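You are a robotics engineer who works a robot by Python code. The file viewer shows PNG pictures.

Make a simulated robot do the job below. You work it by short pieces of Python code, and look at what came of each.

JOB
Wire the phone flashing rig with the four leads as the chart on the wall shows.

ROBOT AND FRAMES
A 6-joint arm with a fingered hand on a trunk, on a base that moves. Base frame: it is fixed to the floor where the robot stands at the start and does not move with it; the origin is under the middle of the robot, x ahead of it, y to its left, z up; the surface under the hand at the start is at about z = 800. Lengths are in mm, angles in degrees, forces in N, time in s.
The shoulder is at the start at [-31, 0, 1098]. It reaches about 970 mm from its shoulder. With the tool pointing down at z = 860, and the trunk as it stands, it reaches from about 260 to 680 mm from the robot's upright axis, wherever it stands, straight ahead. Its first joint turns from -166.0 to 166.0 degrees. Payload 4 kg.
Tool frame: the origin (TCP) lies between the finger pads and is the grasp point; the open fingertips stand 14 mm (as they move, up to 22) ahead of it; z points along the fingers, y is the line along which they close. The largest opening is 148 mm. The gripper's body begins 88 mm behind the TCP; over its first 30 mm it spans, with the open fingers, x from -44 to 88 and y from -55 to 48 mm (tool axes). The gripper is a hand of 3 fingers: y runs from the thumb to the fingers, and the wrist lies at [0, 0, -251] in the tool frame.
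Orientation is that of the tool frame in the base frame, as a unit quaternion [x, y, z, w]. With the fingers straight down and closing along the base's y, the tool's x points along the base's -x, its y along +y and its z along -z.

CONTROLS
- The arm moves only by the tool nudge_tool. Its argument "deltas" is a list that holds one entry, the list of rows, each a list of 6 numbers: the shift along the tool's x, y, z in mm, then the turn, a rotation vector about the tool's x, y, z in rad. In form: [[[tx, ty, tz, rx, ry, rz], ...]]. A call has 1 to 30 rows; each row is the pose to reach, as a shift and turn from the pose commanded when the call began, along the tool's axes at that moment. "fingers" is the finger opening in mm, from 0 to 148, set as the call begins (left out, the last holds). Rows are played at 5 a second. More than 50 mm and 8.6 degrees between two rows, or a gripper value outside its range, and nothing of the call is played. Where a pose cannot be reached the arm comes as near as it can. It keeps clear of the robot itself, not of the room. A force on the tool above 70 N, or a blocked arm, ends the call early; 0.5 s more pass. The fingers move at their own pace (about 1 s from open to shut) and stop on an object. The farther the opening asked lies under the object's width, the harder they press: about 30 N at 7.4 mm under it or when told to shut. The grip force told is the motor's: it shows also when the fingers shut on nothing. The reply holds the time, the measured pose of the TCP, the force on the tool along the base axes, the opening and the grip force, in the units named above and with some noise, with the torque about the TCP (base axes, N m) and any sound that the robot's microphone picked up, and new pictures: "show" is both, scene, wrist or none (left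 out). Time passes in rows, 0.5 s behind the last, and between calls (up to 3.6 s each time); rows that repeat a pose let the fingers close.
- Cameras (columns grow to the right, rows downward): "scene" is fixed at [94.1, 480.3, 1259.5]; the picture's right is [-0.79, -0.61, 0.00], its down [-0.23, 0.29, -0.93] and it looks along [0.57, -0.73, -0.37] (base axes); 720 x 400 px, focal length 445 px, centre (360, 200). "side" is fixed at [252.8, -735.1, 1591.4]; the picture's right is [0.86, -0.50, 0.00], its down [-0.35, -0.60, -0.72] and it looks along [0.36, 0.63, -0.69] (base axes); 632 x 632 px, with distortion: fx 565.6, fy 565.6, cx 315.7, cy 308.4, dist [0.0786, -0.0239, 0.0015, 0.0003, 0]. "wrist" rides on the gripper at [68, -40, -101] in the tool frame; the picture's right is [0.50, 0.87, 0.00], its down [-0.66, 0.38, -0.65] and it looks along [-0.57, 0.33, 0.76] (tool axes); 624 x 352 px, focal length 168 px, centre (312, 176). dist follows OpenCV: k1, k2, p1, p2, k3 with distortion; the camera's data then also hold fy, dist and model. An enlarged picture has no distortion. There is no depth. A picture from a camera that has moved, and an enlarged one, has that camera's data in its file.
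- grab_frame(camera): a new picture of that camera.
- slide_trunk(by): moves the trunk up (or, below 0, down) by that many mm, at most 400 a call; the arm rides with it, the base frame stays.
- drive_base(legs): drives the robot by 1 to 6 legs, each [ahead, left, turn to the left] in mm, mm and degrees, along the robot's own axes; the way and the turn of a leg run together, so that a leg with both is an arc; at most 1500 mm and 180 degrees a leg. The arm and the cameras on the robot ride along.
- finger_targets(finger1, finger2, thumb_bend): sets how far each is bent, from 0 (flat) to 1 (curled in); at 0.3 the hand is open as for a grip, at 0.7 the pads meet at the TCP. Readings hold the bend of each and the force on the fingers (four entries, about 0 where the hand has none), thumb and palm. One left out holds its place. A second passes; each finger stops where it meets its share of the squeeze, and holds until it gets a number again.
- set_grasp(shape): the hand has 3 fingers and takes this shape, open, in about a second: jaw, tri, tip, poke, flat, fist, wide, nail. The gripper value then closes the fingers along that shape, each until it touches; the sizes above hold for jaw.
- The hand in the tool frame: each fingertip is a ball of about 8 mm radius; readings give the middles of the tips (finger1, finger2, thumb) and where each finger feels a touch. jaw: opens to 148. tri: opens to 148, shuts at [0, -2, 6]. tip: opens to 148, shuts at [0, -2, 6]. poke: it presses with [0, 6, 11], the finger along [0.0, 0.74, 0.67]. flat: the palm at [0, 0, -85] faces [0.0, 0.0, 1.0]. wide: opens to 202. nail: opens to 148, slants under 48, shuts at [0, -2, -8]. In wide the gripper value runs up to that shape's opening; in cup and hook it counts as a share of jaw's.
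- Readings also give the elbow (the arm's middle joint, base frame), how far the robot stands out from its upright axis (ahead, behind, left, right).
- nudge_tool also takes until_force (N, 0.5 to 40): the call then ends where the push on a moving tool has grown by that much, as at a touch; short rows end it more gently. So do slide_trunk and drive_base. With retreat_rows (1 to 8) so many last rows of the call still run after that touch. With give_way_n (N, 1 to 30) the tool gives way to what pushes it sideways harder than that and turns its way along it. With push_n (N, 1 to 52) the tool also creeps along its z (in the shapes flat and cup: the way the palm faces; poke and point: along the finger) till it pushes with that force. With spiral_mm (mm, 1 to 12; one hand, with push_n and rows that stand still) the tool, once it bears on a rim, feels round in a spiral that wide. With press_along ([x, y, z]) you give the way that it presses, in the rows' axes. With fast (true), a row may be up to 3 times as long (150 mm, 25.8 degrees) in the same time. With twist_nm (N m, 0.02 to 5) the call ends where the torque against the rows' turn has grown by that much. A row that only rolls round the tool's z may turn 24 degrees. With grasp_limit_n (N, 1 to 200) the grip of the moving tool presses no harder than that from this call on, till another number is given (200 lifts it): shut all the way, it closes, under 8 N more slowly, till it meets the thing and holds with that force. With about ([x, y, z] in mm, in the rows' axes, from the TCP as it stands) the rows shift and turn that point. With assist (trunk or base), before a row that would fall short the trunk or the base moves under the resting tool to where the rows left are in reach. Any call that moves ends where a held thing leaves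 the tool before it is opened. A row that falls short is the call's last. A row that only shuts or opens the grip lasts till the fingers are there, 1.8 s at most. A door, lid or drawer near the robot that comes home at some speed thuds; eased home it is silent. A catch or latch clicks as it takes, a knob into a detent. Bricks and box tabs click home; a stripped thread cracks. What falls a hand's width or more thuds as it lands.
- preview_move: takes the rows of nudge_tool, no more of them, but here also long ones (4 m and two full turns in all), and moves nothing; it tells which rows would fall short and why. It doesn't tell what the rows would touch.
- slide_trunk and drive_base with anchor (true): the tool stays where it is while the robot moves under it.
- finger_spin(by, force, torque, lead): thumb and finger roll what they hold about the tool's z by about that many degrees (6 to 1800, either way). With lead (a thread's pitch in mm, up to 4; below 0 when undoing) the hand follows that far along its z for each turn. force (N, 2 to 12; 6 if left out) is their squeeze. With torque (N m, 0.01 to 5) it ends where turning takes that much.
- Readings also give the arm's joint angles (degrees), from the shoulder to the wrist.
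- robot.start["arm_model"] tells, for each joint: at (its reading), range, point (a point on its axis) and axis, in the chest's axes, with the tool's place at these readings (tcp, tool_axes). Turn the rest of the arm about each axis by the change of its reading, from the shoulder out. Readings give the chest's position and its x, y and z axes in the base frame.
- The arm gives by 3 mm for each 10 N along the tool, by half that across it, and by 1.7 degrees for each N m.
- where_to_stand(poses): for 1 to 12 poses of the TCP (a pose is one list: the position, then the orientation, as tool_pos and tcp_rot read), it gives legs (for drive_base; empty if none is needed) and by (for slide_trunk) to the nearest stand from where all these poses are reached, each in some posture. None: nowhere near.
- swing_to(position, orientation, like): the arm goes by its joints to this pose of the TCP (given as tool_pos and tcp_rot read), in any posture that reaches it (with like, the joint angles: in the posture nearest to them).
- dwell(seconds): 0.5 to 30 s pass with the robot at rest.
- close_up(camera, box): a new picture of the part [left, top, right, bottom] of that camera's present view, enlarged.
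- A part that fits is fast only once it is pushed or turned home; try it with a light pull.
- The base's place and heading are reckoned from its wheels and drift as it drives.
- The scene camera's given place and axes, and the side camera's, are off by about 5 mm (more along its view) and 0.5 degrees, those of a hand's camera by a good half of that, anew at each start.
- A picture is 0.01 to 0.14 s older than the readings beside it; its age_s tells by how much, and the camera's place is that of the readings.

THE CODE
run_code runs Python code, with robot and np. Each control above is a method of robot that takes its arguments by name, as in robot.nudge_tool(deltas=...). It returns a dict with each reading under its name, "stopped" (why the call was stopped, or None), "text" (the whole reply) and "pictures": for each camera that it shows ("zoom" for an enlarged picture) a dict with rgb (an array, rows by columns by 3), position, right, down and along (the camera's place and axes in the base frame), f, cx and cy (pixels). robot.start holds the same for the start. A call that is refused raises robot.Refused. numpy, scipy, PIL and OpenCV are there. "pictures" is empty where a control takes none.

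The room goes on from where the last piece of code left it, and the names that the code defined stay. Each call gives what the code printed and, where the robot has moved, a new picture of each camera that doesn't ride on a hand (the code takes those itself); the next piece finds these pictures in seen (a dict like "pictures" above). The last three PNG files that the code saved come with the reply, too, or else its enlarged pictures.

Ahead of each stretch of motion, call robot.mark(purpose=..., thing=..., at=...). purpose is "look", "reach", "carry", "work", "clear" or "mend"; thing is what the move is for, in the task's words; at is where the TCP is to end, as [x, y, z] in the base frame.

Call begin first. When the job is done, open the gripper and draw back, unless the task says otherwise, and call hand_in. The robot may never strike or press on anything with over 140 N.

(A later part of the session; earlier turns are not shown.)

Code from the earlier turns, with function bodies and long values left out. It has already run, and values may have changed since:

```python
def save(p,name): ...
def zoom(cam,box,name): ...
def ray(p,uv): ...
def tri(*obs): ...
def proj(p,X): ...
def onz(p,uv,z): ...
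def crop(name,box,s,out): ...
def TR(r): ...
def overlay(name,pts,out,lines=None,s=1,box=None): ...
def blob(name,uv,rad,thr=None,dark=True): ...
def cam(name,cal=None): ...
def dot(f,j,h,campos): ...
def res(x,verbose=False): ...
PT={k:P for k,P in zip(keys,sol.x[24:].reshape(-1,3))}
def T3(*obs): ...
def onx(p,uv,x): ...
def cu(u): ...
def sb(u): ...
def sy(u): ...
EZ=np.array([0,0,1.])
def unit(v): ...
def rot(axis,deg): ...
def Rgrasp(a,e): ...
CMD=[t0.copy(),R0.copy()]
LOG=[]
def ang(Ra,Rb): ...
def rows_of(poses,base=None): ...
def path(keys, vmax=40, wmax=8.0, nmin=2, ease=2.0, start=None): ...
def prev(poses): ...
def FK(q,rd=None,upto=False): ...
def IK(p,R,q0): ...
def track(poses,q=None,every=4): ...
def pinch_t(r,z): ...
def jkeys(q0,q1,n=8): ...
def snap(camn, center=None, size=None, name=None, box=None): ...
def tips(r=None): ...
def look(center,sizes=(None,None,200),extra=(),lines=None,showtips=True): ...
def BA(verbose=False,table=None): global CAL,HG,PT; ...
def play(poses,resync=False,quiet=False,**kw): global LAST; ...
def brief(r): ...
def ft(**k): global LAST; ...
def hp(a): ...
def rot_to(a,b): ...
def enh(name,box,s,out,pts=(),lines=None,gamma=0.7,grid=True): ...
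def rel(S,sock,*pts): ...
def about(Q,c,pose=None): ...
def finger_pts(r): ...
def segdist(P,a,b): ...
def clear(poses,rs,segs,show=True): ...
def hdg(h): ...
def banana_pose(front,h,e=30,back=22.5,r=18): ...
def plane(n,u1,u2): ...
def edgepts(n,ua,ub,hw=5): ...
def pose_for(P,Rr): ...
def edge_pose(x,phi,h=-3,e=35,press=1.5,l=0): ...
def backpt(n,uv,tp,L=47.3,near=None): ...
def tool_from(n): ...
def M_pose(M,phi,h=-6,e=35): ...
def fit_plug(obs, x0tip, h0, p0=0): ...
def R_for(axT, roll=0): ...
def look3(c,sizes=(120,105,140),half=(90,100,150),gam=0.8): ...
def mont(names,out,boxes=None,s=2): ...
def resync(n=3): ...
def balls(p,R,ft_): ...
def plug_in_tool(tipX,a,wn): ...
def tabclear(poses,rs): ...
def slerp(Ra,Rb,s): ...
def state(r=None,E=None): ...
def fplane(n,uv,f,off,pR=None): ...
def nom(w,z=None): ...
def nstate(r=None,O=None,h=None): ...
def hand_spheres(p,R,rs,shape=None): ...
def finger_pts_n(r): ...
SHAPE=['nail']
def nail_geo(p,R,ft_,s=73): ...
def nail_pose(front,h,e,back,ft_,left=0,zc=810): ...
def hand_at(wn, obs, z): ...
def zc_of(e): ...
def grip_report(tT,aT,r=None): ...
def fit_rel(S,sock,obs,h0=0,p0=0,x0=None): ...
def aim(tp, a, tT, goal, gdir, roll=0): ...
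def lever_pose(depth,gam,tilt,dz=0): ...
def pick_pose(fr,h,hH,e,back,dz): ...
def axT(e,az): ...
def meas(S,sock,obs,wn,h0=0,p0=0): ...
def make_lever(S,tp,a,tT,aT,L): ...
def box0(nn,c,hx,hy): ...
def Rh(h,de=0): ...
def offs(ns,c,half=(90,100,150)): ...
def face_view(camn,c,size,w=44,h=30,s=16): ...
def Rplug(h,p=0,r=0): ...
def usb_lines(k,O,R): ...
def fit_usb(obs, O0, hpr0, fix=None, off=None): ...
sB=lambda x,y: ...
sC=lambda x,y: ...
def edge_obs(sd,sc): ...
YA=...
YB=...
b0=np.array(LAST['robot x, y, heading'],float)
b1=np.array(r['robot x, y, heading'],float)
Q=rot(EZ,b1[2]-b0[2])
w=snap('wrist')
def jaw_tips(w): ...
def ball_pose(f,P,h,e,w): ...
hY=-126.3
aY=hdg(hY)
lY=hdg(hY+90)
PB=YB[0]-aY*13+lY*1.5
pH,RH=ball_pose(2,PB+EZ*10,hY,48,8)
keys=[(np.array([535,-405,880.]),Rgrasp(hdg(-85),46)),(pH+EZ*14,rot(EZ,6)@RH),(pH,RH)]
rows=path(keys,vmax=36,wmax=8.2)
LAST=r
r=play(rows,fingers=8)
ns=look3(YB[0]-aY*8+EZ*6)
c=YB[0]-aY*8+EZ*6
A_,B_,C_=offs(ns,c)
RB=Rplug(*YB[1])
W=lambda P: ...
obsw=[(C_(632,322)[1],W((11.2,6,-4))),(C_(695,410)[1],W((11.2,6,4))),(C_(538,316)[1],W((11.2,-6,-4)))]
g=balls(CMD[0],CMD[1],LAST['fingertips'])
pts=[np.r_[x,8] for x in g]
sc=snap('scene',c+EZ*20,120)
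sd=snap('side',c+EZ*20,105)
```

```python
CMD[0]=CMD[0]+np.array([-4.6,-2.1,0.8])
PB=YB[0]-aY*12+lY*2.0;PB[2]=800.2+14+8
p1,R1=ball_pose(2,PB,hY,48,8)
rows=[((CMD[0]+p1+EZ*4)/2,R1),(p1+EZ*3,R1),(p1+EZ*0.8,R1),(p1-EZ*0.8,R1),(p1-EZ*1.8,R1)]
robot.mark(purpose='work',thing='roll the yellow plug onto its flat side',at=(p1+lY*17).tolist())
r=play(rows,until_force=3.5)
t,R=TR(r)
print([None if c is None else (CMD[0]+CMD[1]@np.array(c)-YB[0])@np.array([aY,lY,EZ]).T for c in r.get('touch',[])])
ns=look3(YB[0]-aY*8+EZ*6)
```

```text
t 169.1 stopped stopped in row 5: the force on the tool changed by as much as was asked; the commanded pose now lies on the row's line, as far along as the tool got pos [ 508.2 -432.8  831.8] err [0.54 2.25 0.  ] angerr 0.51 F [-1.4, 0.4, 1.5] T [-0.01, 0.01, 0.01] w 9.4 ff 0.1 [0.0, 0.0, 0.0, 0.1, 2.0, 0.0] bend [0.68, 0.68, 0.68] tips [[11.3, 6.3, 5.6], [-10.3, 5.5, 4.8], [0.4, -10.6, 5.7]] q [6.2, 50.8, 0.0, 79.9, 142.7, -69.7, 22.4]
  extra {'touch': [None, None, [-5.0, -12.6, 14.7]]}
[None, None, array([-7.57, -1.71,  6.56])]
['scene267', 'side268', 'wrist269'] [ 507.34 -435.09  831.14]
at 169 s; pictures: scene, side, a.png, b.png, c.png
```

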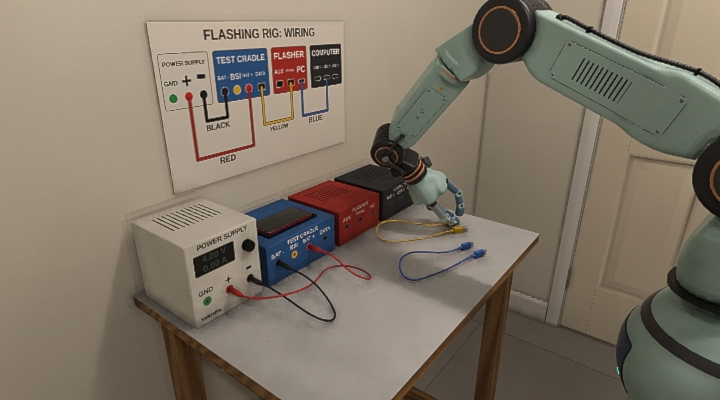

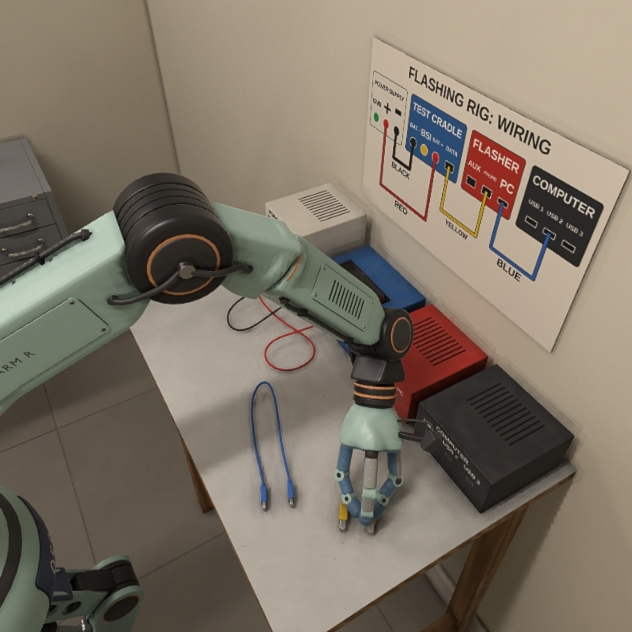

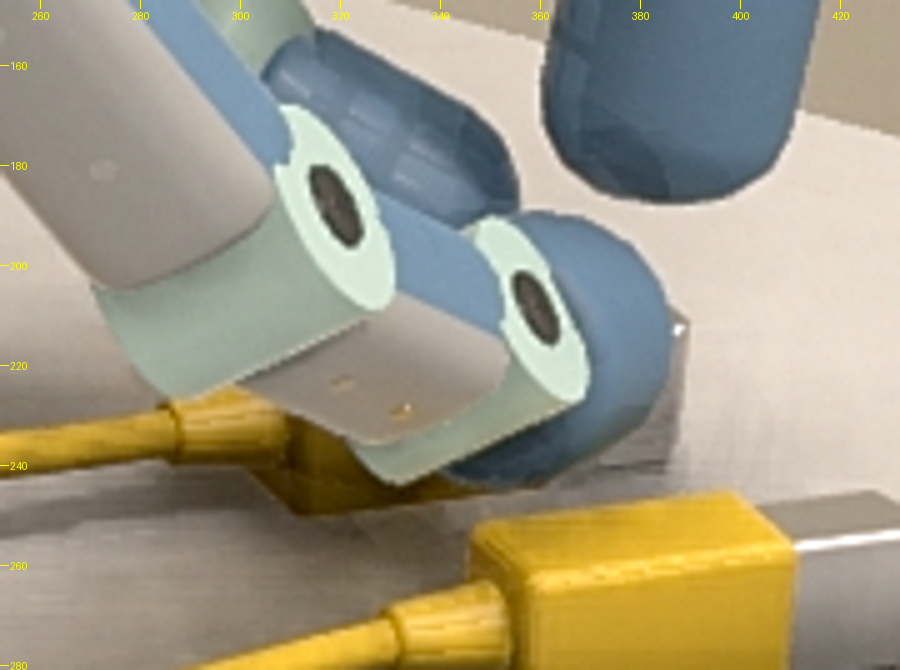

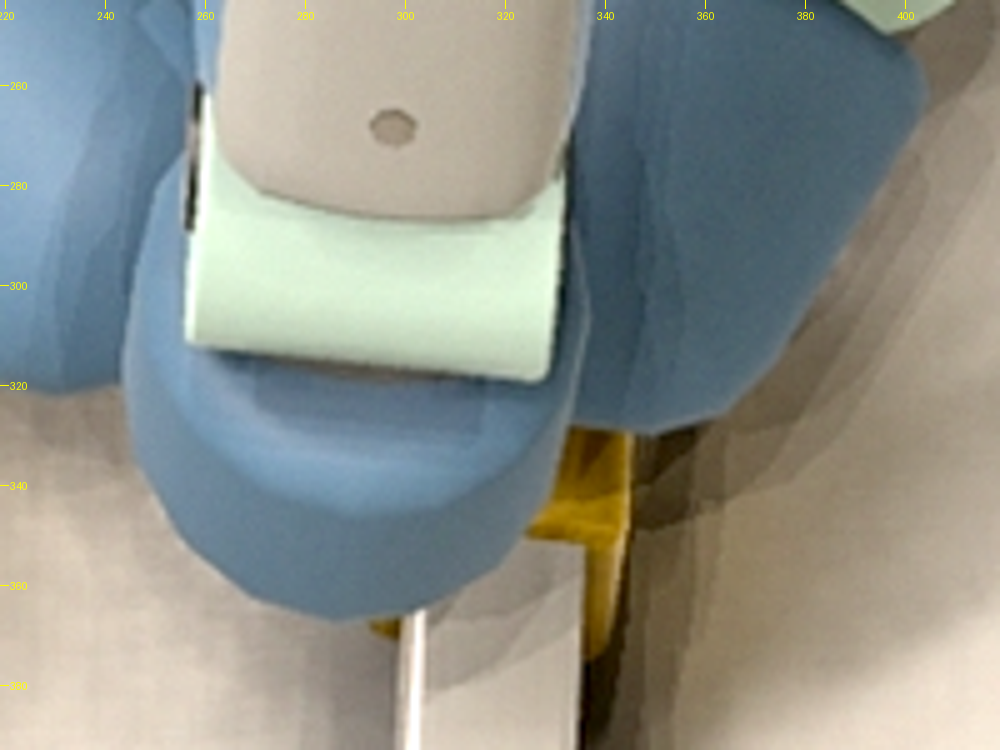

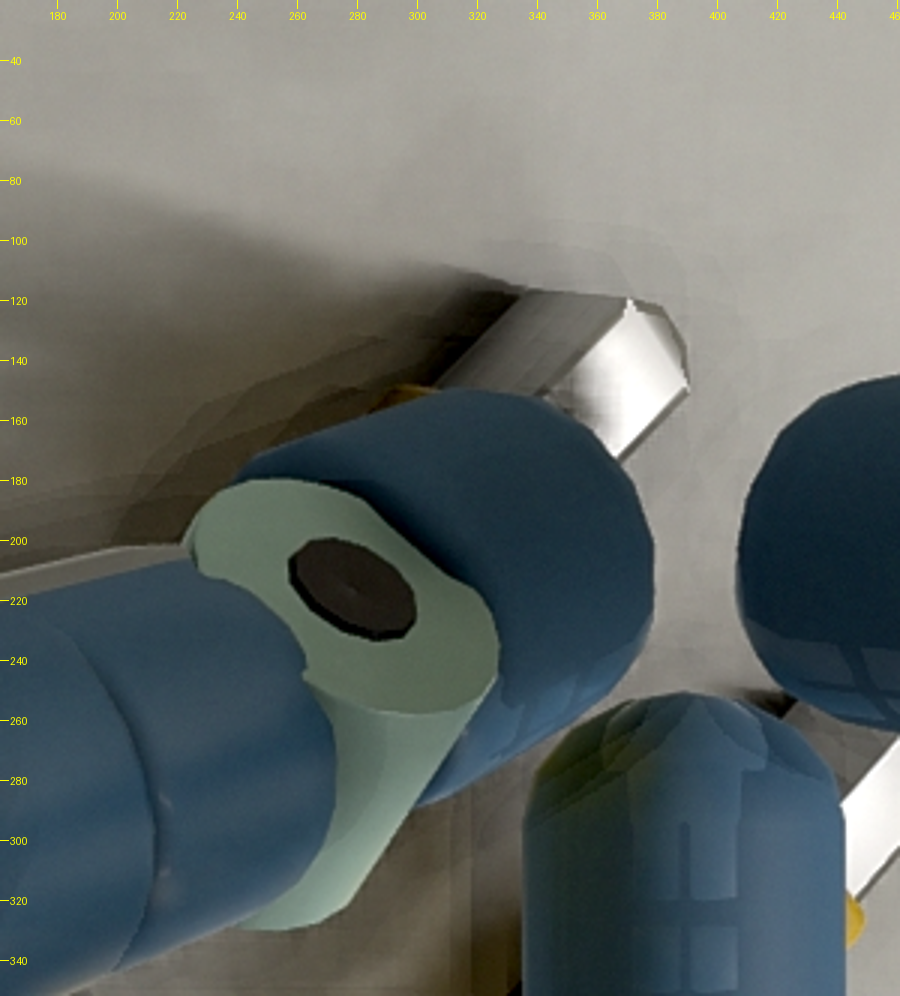

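```python
c0,Rc=CMD[0].copy(),CMD[1].copy()
# (lateral, up) of the contact corner from where it rests now
seq=[(1.5,1.8),(4,1.4),(4.3,-0.2),(6.5,0.1),(9.5,0.1),(12.5,-0.6),(15.2,-1.7),(17.2,-2.3),(20,0.5),(21,6)]
rows=[(c0+lY*a+EZ*b,Rc) for a,b in seq]
r=play(rows,until_force=8)
ns=look3(YB[0]-aY*8+EZ*6+lY*12,half=(120,130,170))
```

```text
t 171.5 stopped None pos [ 525.6 -445.   836.8] err [ 1.02  2.48 -1.  ] angerr 0.51 F [-0.7, -0.7, -0.1] T [-0.02, -0.02, 0.0] w 8.6 ff 0.1 [0.0, 0.0, 0.1, 0.1, 0.1, 0.1] bend [0.68, 0.68, 0.68] tips [[11.3, 6.3, 5.6], [-10.3, 5.5, 4.8], [-0.3, -12.5, 5.6]] q [7.1, 52.4, 0.0, 75.0, 143.0, -71.8, 19.6]
['scene270', 'side271', 'wrist272'] [ 524.63 -445.72  835.91]
at 173 s; pictures: scene, side, a.png, b.png, c.png
```

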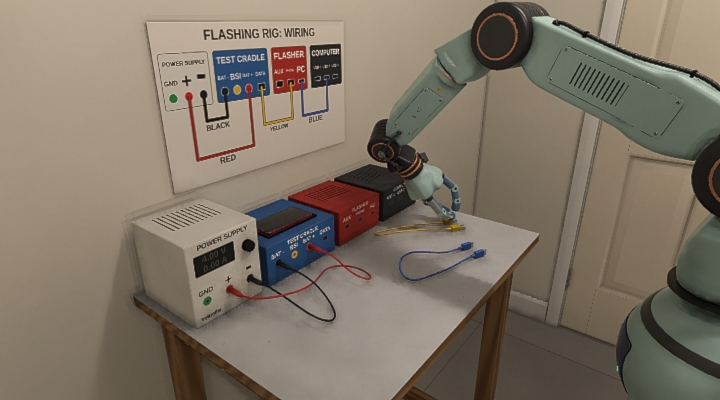

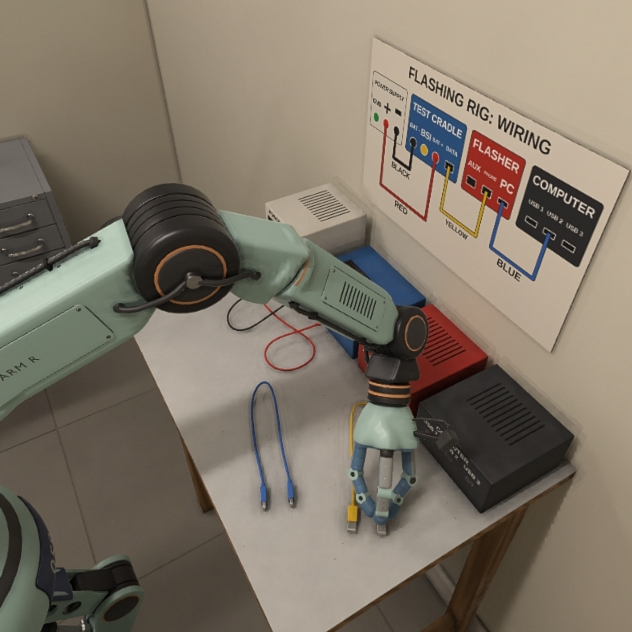

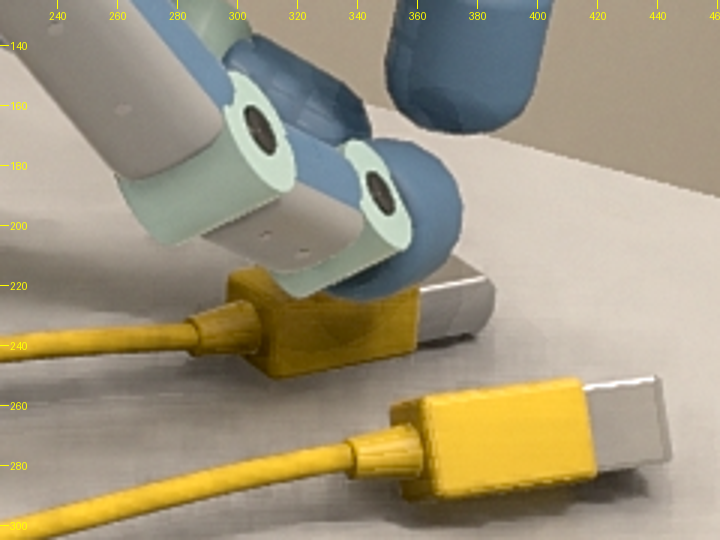

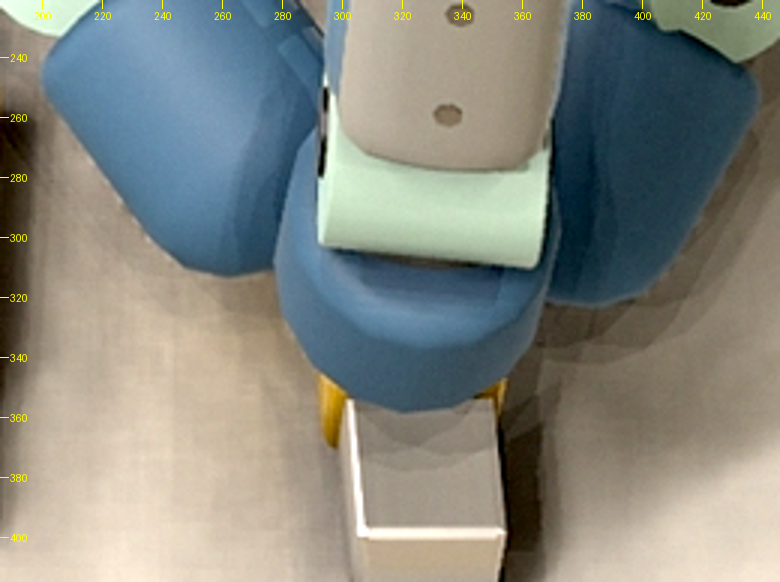

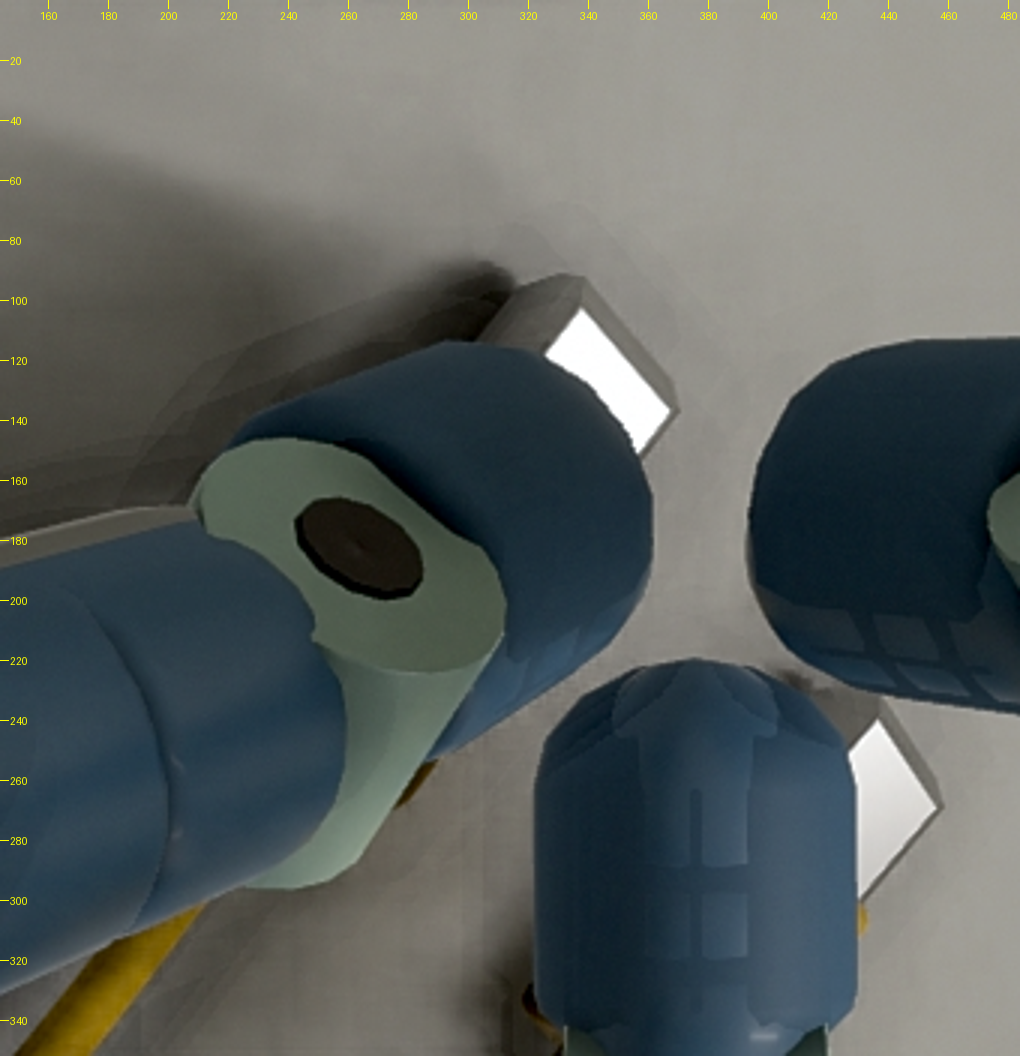

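```python
c=np.array([560,-360,815.])
sc=snap('scene',c,130);sd=snap('side',np.array([500,-430,808.]),105);w=snap('wrist')
enh(sc,(0,0,720,400),2,'a.png',gamma=0.9);enh(sd,(150,150,500,520),3,'b.png',gamma=0.8);enh(w,(0,0,624,352),2,'c.png')
```

```text
at 173 s; pictures: a.png, b.png, c.png
```

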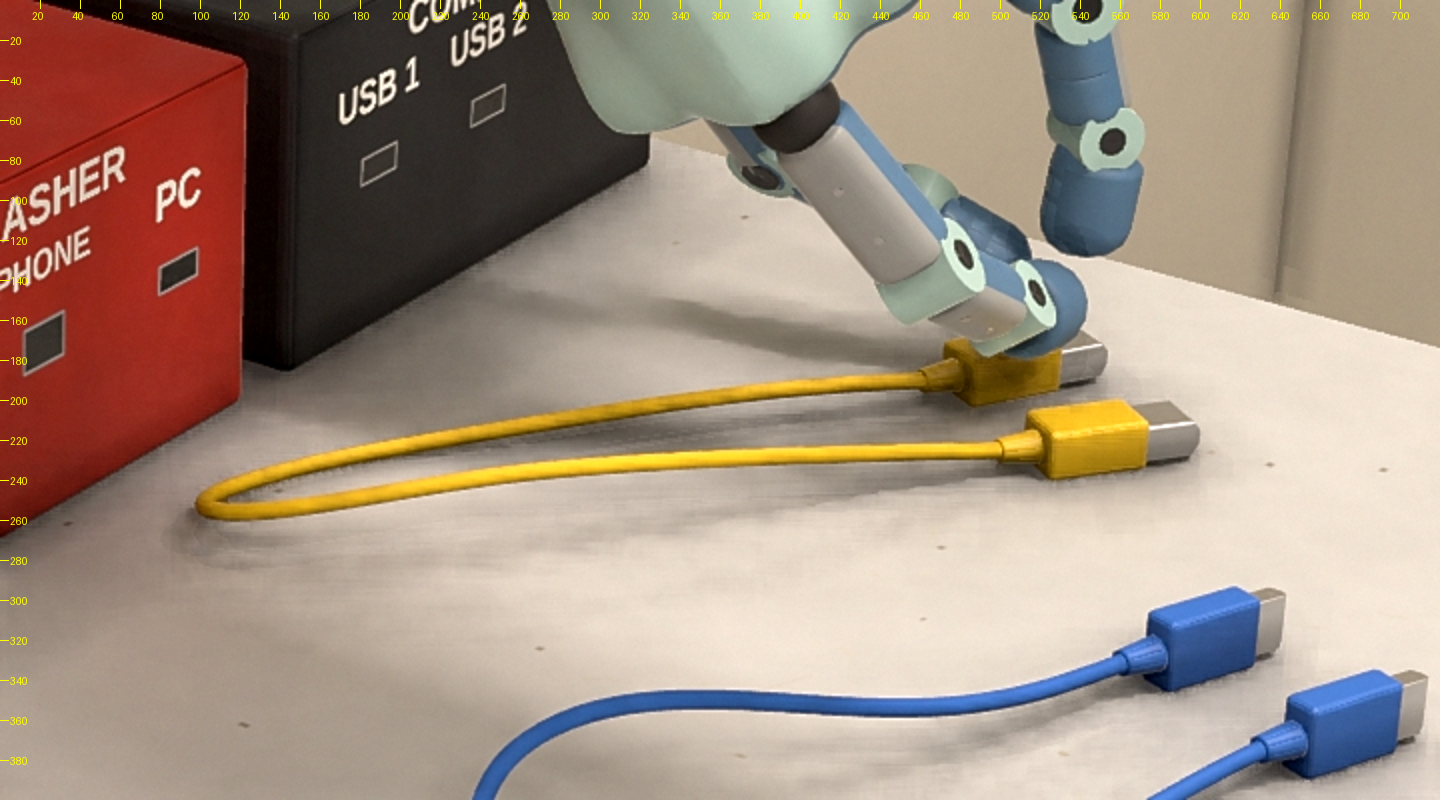

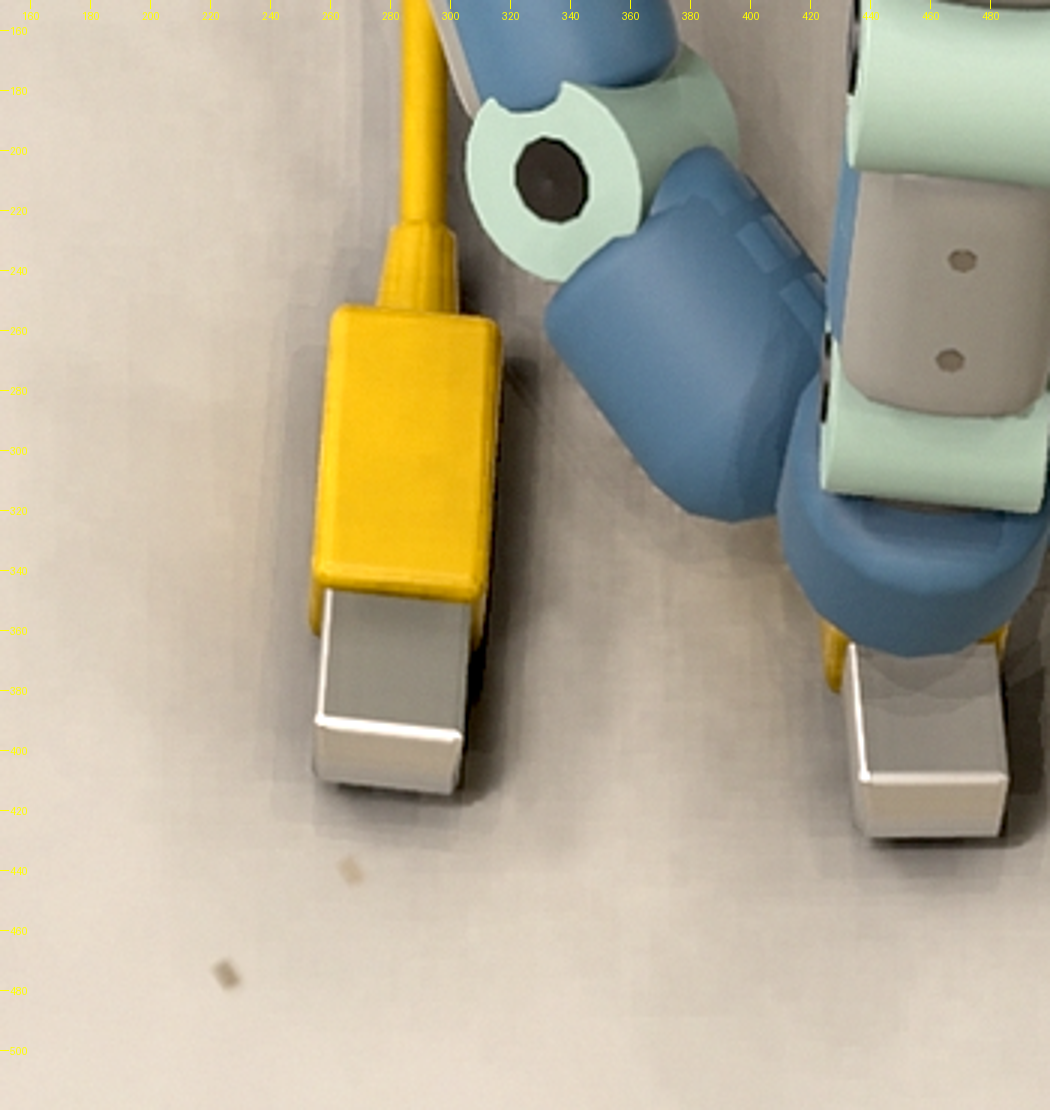

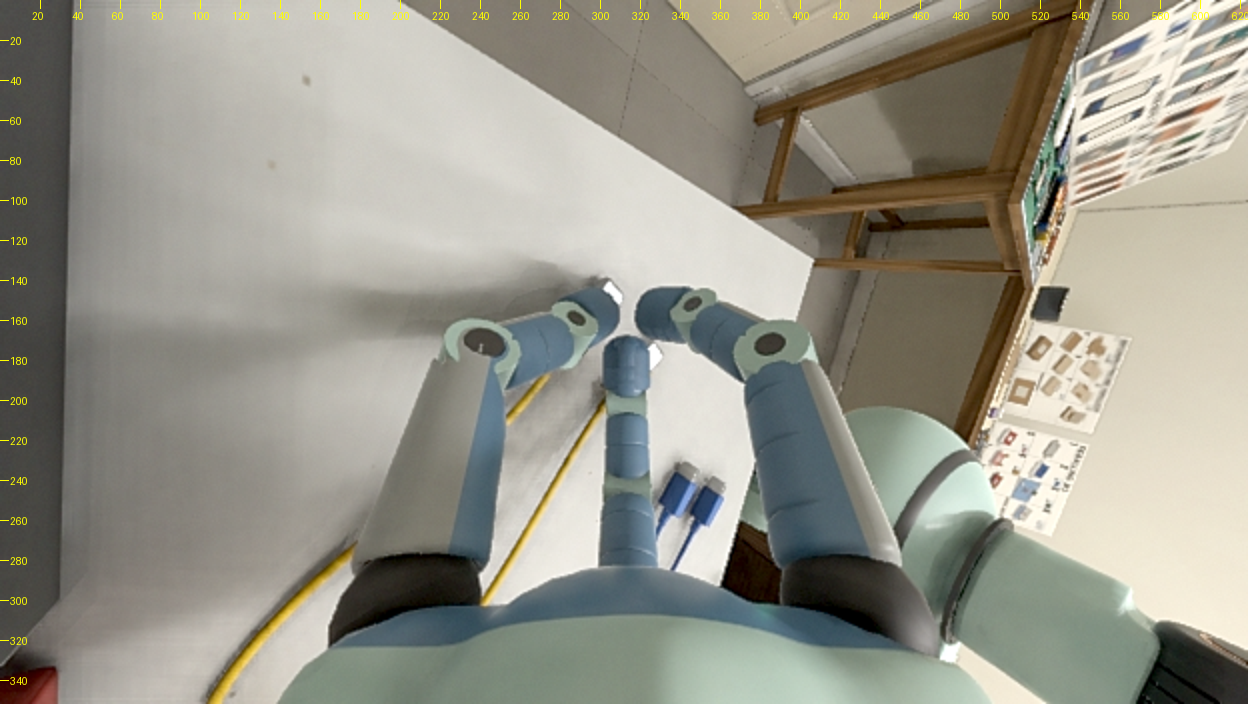

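```python
sB=lambda x,y:(sd,np.array([150,150])+np.array([x,y])/3)
sC=lambda x,y:(sc,np.array([x,y])/2)
YA=fit_usb([sB(330,302)+((-23.6,-7,6),),sB(504,315)+((-23.6,7,6),),sB(312,586)+((0,-7,6),),sB(489,600)+((0,7,6),),sB(315,714)+((11.2,-6,4),),sB(463,729)+((11.2,6,4),)],[490,-432,806.2],[-126,0,0],{2:806.2,4:0,5:0})
YB=fit_usb([sB(858,772)+((11.2,-6,4),),sB(1007,774)+((11.2,6,4),),sB(846,641)+((0,-6,4),),sB(995,643)+((0,6,4),)],[520,-455,806.2],[-120,0,0],{2:806.2,4:0,5:0})
L=usb_lines('y',YA[0],Rplug(*YA[1]))+usb_lines('y',YB[0],Rplug(*YB[1]))
enh(sd,(230,200,510,460),4,'b.png',gamma=0.9,lines=L);enh(sc,(430,140,620,260),7,'c.png',gamma=0.9,lines=L)
M3=np.array([aY,lY,EZ]).T
print((YB[0]-YA[0])@M3,[(x-YB[0])@M3 for x in balls(CMD[0],CMD[1],LAST['fingertips'])])
for uv in [(100,253),(130,257),(200,247),(300,235),(400,228),(480,225)]:
    print([onz(cam(sc),uv,z)[:2] for z in (802,820)])
```

```text
O [ 488.92 -432.36  806.2 ] h,p,r [-126.43    0.      0.  ] res [ 0.1 -1.5 -0.1 -0.1 -0.3 -3.5 -0.4 -2.2 -0.5  3.5  1.1  3.7]
O [ 522.67 -456.16  806.2 ] h,p,r [-120.68    0.      0.  ] res [-0.9  1.3  0.6  0.9 -0.3 -0.9  0.6 -1.3]
[-0.79 41.3   0.  ] [array([ 5.39, -3.4 , 38.89]), array([-11.56, -15.25,  24.69]), array([-11.28,   8.8 ,  23.87])]
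[array([ 635.86, -286.51]), array([ 614.75, -256.7 ])]
[array([ 623.47, -291.18]), array([ 602.84, -261.19])]
[array([ 605.13, -317.46]), array([ 585.21, -286.44])]
[array([ 577.18, -353.84]), array([ 558.35, -321.41])]
[array([ 546.14, -386.52]), array([ 528.51, -352.83])]
[array([ 519.79, -410.59]), array([ 503.19, -375.96])]
at 173 s; pictures: b.png, c.png
```

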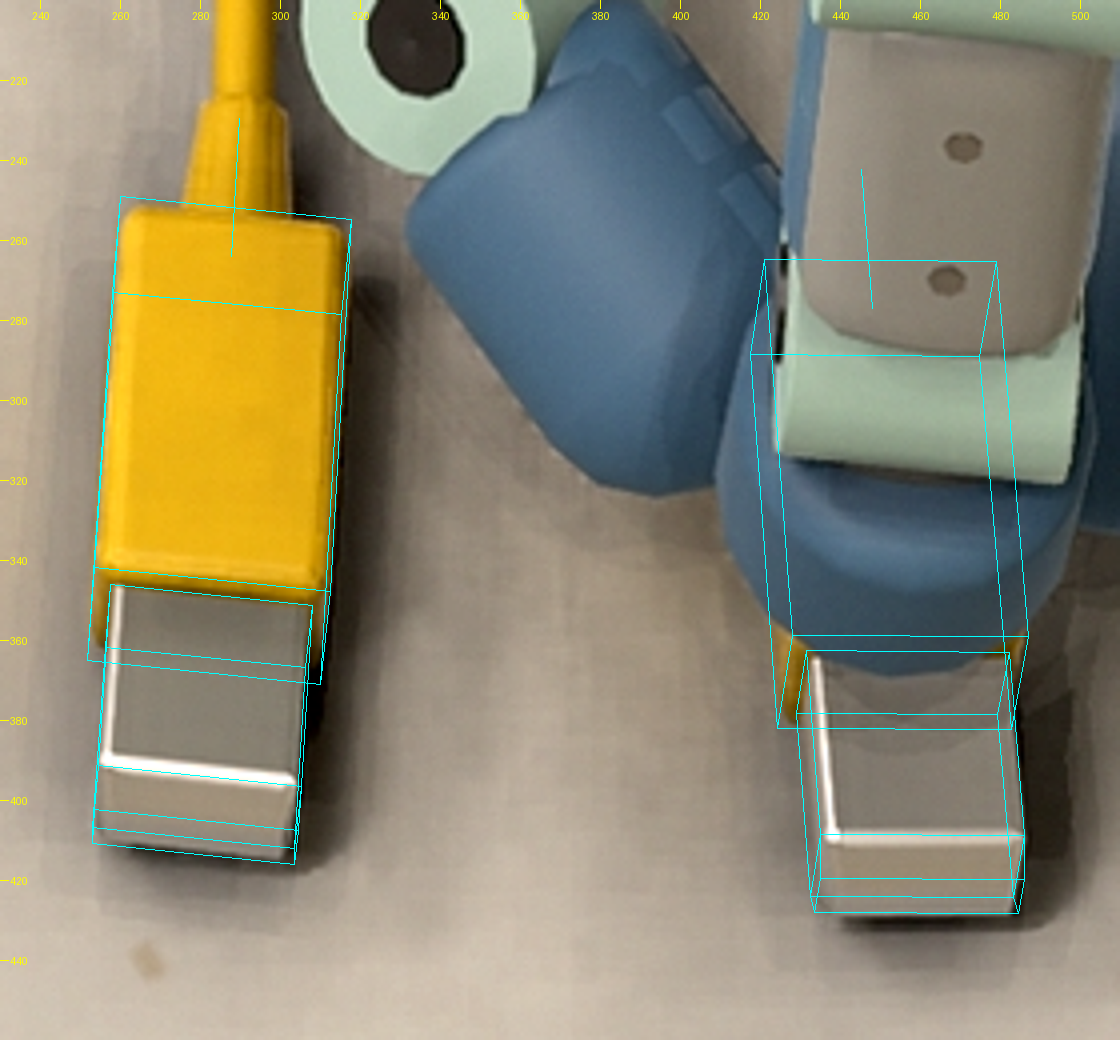

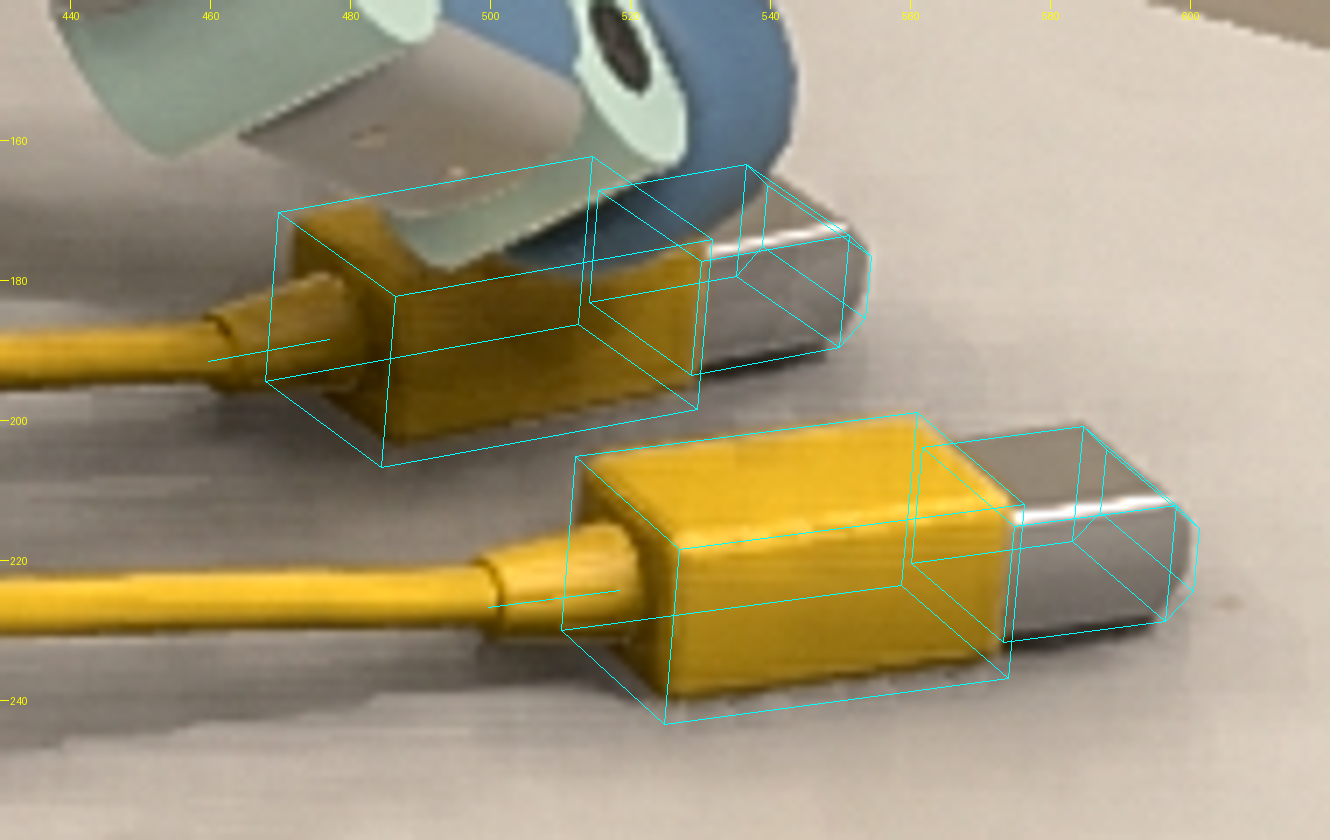

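```python
def mid_pose(P,h,e,w):
    R=Rgrasp(hdg(h),e);b=balls(np.zeros(3),R,jaw_tips(w));return np.array(P,float)-(b[1]+b[2])/2,R
P=YB[0]-aY*17+lY*0.8;P[2]=815.0
p1,R1=mid_pose(P,hY,48,24)
print(p1-CMD[0])
rows=[(CMD[0]+lY*2+EZ*0.5,R1),(p1+EZ*7,R1),(p1+EZ*2,R1),(p1+lY*1,R1),(p1+lY*6,R1),(p1+lY*12,R1),(p1+lY*18,R1),(p1+lY*21.5,R1),(p1+lY*20+EZ*3,R1),(p1+lY*18+EZ*14,R1)]
pU=p1+lY*8+aY*4;pU[2]=870
rows2=path([(pU,Rgrasp(aY,45))],vmax=25,ease=1,start=rows[-1])
robot.mark(purpose='work',thing='slide the yellow plug clear of its twin',at=(p1+lY*21.5).tolist())
r=play(rows,fingers=24,until_force=6)
if not r['stopped']:
    robot.mark(purpose='reach',thing='yellow lead plug',at=(p1+lY*18-EZ*12).tolist())
    r=play(rows2)
sd=snap('side',np.array([520,-445,808.]),105);sc=snap('scene',np.array([530,-430,808.]),120)
enh(sd,(120,130,520,520),3,'b.png',gamma=0.8);enh(sc,(200,100,520,300),4,'c.png',gamma=0.8)
```

```text
[  5.55   0.12 -12.51]
t 175.6 stopped None pos [ 544.8 -456.3  839.7] err [0.17 1.72 0.41] angerr 0.49 F [-0.3, -0.3, 0.1] T [0.0, -0.03, 0.0] w 22.8 ff 0.0 [0.0, 0.0, 0.0, 0.1, 0.0, 0.1] bend [0.64, 0.63, 0.64] tips [[17.1, 9.9, 5.5], [-17.1, 10.3, 6.3], [0.3, -19.4, 5.8]] q [7.8, 55.1, 0.0, 68.5, 143.4, -74.6, 16.8]
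t 176.6 stopped None pos [ 535.4 -453.9  869.8] err [ 1.19  1.42 -0.2 ] angerr 0.58 F [0.5, -0.3, 0.4] T [0.04, -0.04, -0.01] w 22.8 ff 0.1 [0.1, 0.0, 0.0, 0.0, 0.1, 0.1] bend [0.64, 0.63, 0.64] tips [[17.1, 9.9, 5.5], [-17.1, 10.3, 6.3], [0.3, -19.4, 5.8]] q [7.1, 51.8, 0.0, 71.2, 142.0, -77.4, 17.1]
at 177 s; pictures: scene, side, b.png, c.png
```

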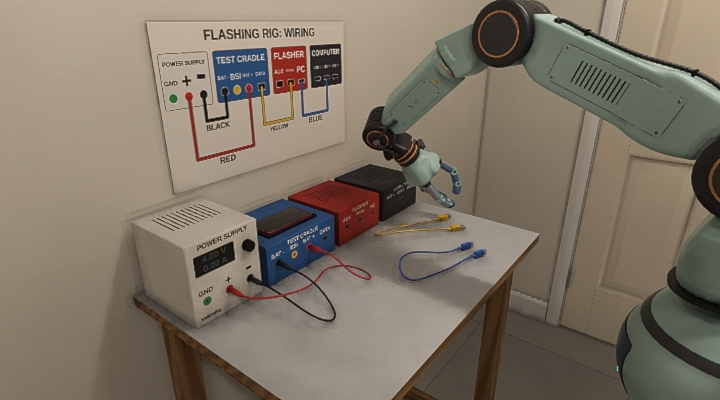

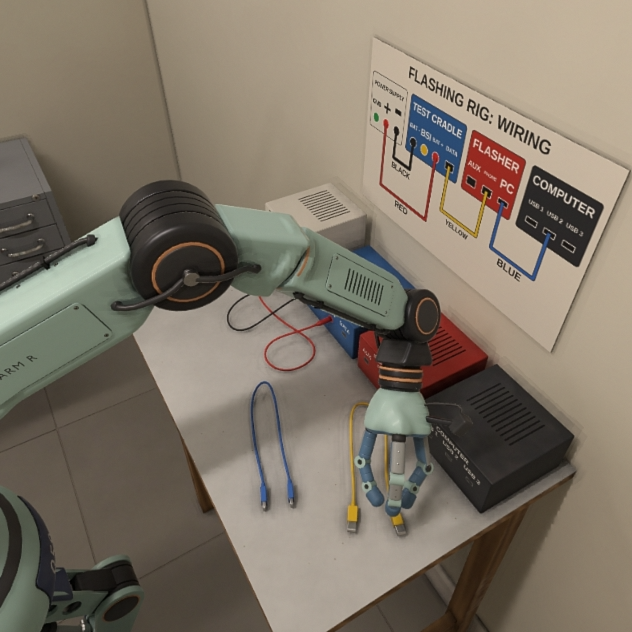

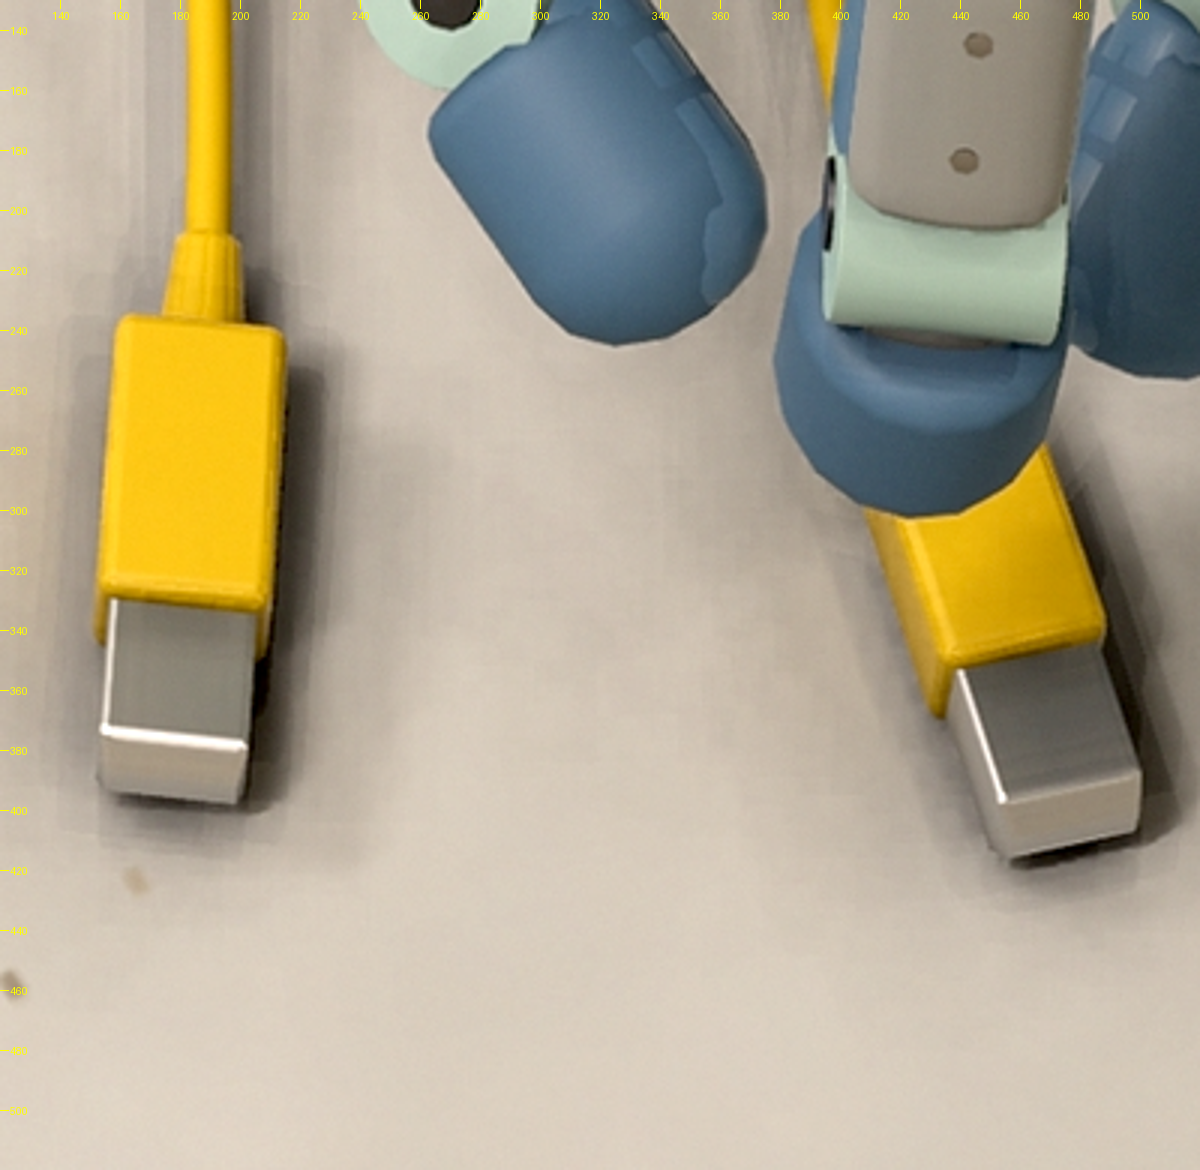

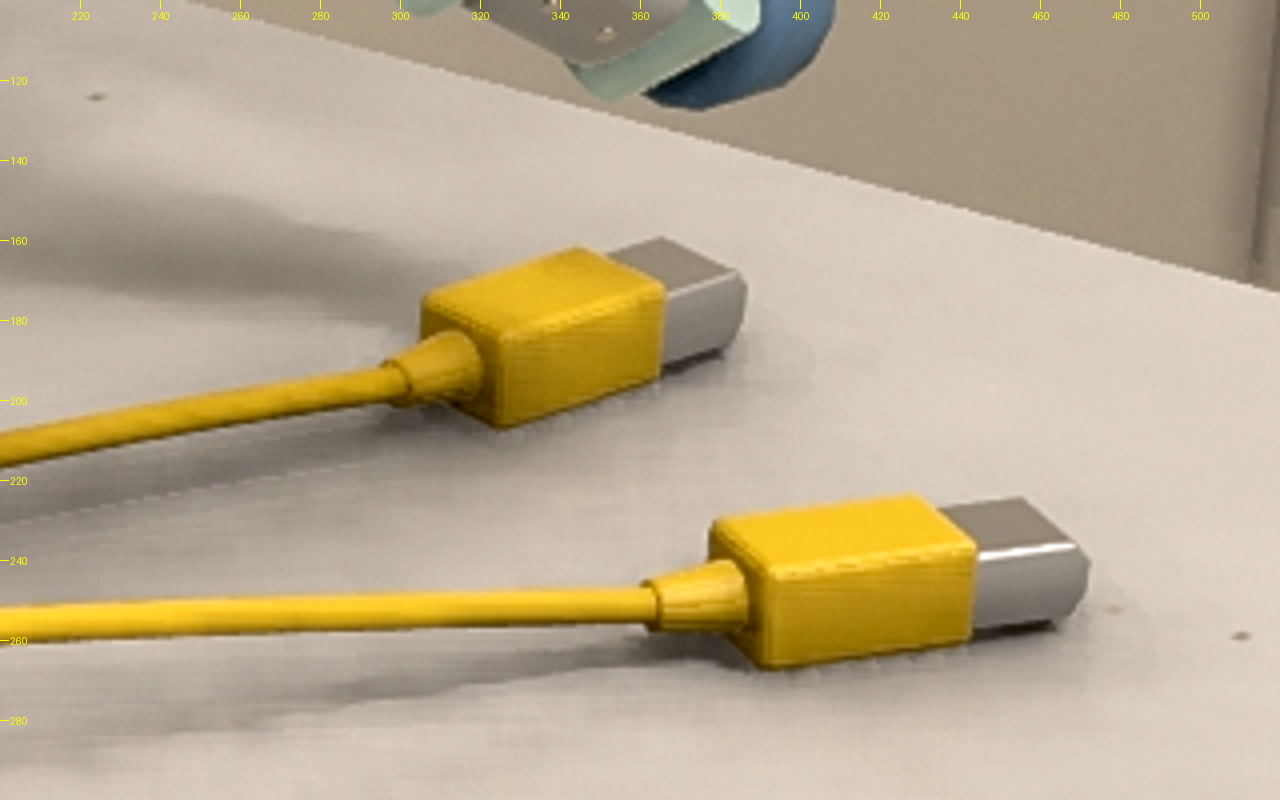

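```python
sB=lambda x,y:(sd,np.array([120,130])+np.array([x,y])/3)
sC=lambda x,y:(sc,np.array([200,100])+np.array([x,y])/4)
YB=fit_usb([sB(1000,801)+((11.2,-6,4),),sB(1141,768)+((11.2,6,4),),sB(955,668)+((0,-6,4),),sB(1098,640)+((0,6,4),),sB(944,663)+((0,-7,6),),sB(1107,630)+((0,7,6),),
            sC(502,342)+((-23.6,-7,6),),sC(420,296)+((-23.6,7,6),),sC(666,290)+((0,-7,6),),sC(581,246)+((0,7,6),)],[545,-465,806.2],[-108,0,0],{4:0,5:0})
YB[0][2]=806.2
hB=YB[1][0];frB=YB[0].copy();frB[2]=806.2
NY=nom(15,-8.6)
def usb_pick(fr,h,e,back,dz,tipsT): 
    p,R,P=nail_pose(fr,h,e,back,tipsT,zc=zc_of(e)+dz);return p,R
pP,RP=usb_pick(frB,hB,42,24.2,-0.6,NY)
pH=pP+EZ*15
rows=path([(pH+EZ*14,RP),(pH,RP)],vmax=14,wmax=6,ease=1.5)
track(rows,every=2)
robot.mark(purpose='reach',thing='yellow lead plug',at=pP.tolist())
r=robot.set_grasp(shape='nail');LAST=r;LOG.append(r);SHAPE[0]='nail'
r=play([(CMD[0].copy(),CMD[1].copy())]+rows,fingers=24)
ns=look3(frB-hdg(hB)*8+EZ*5,half=(120,130,170))
```

```text
O [ 544.22 -469.21  805.89] h,p,r [-108.35    0.      0.  ] res [-1.2  1.1  0.7  1.7 -0.8  0.3 -0.  -0.4 -0.4 -1.1  1.9 -1.9  1.4  0.  -1.5  0.2  1.4  0.1 -0.9  0.1]
0 [ 536.47 -455.88  868.08] [  6.99  51.45   0.    72.62 140.38 -75.69  17.4 ] 0.0
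2 [ 545.96 -458.22  852.78] [  5.46  51.26   0.    77.39 133.16 -69.39  16.68] 0.0
4 [ 547.73 -458.65  831.6 ] [  4.69  52.13   0.    80.84 127.89 -64.8   18.17] 0.0
5 [ 547.73 -458.65  827.42] [  4.68  52.62   0.    80.64 127.78 -64.63  18.42] 0.0
t 181.6 stopped None pos [ 549.6 -456.3  826.6] err [ 1.87  2.35 -0.82] angerr 0.49 F [-0.5, -0.4, 0.3] T [0.04, 0.01, -0.01] w 23.2 ff 0.1 [0.1, 0.0, 0.0, 0.0, 0.0, 0.0] bend [0.7, 0.69, 0.57] tips [[17.5, 9.4, -9.2], [-17.2, 10.0, -7.9], [0.4, -20.2, -8.0]] q [4.4, 53.0, 0.0, 79.6, 128.4, -65.5, 17.8]
['scene278', 'side279', 'wrist280'] [ 548.74 -458.    827.62]
at 182 s; pictures: scene, side, a.png, b.png, c.png
```

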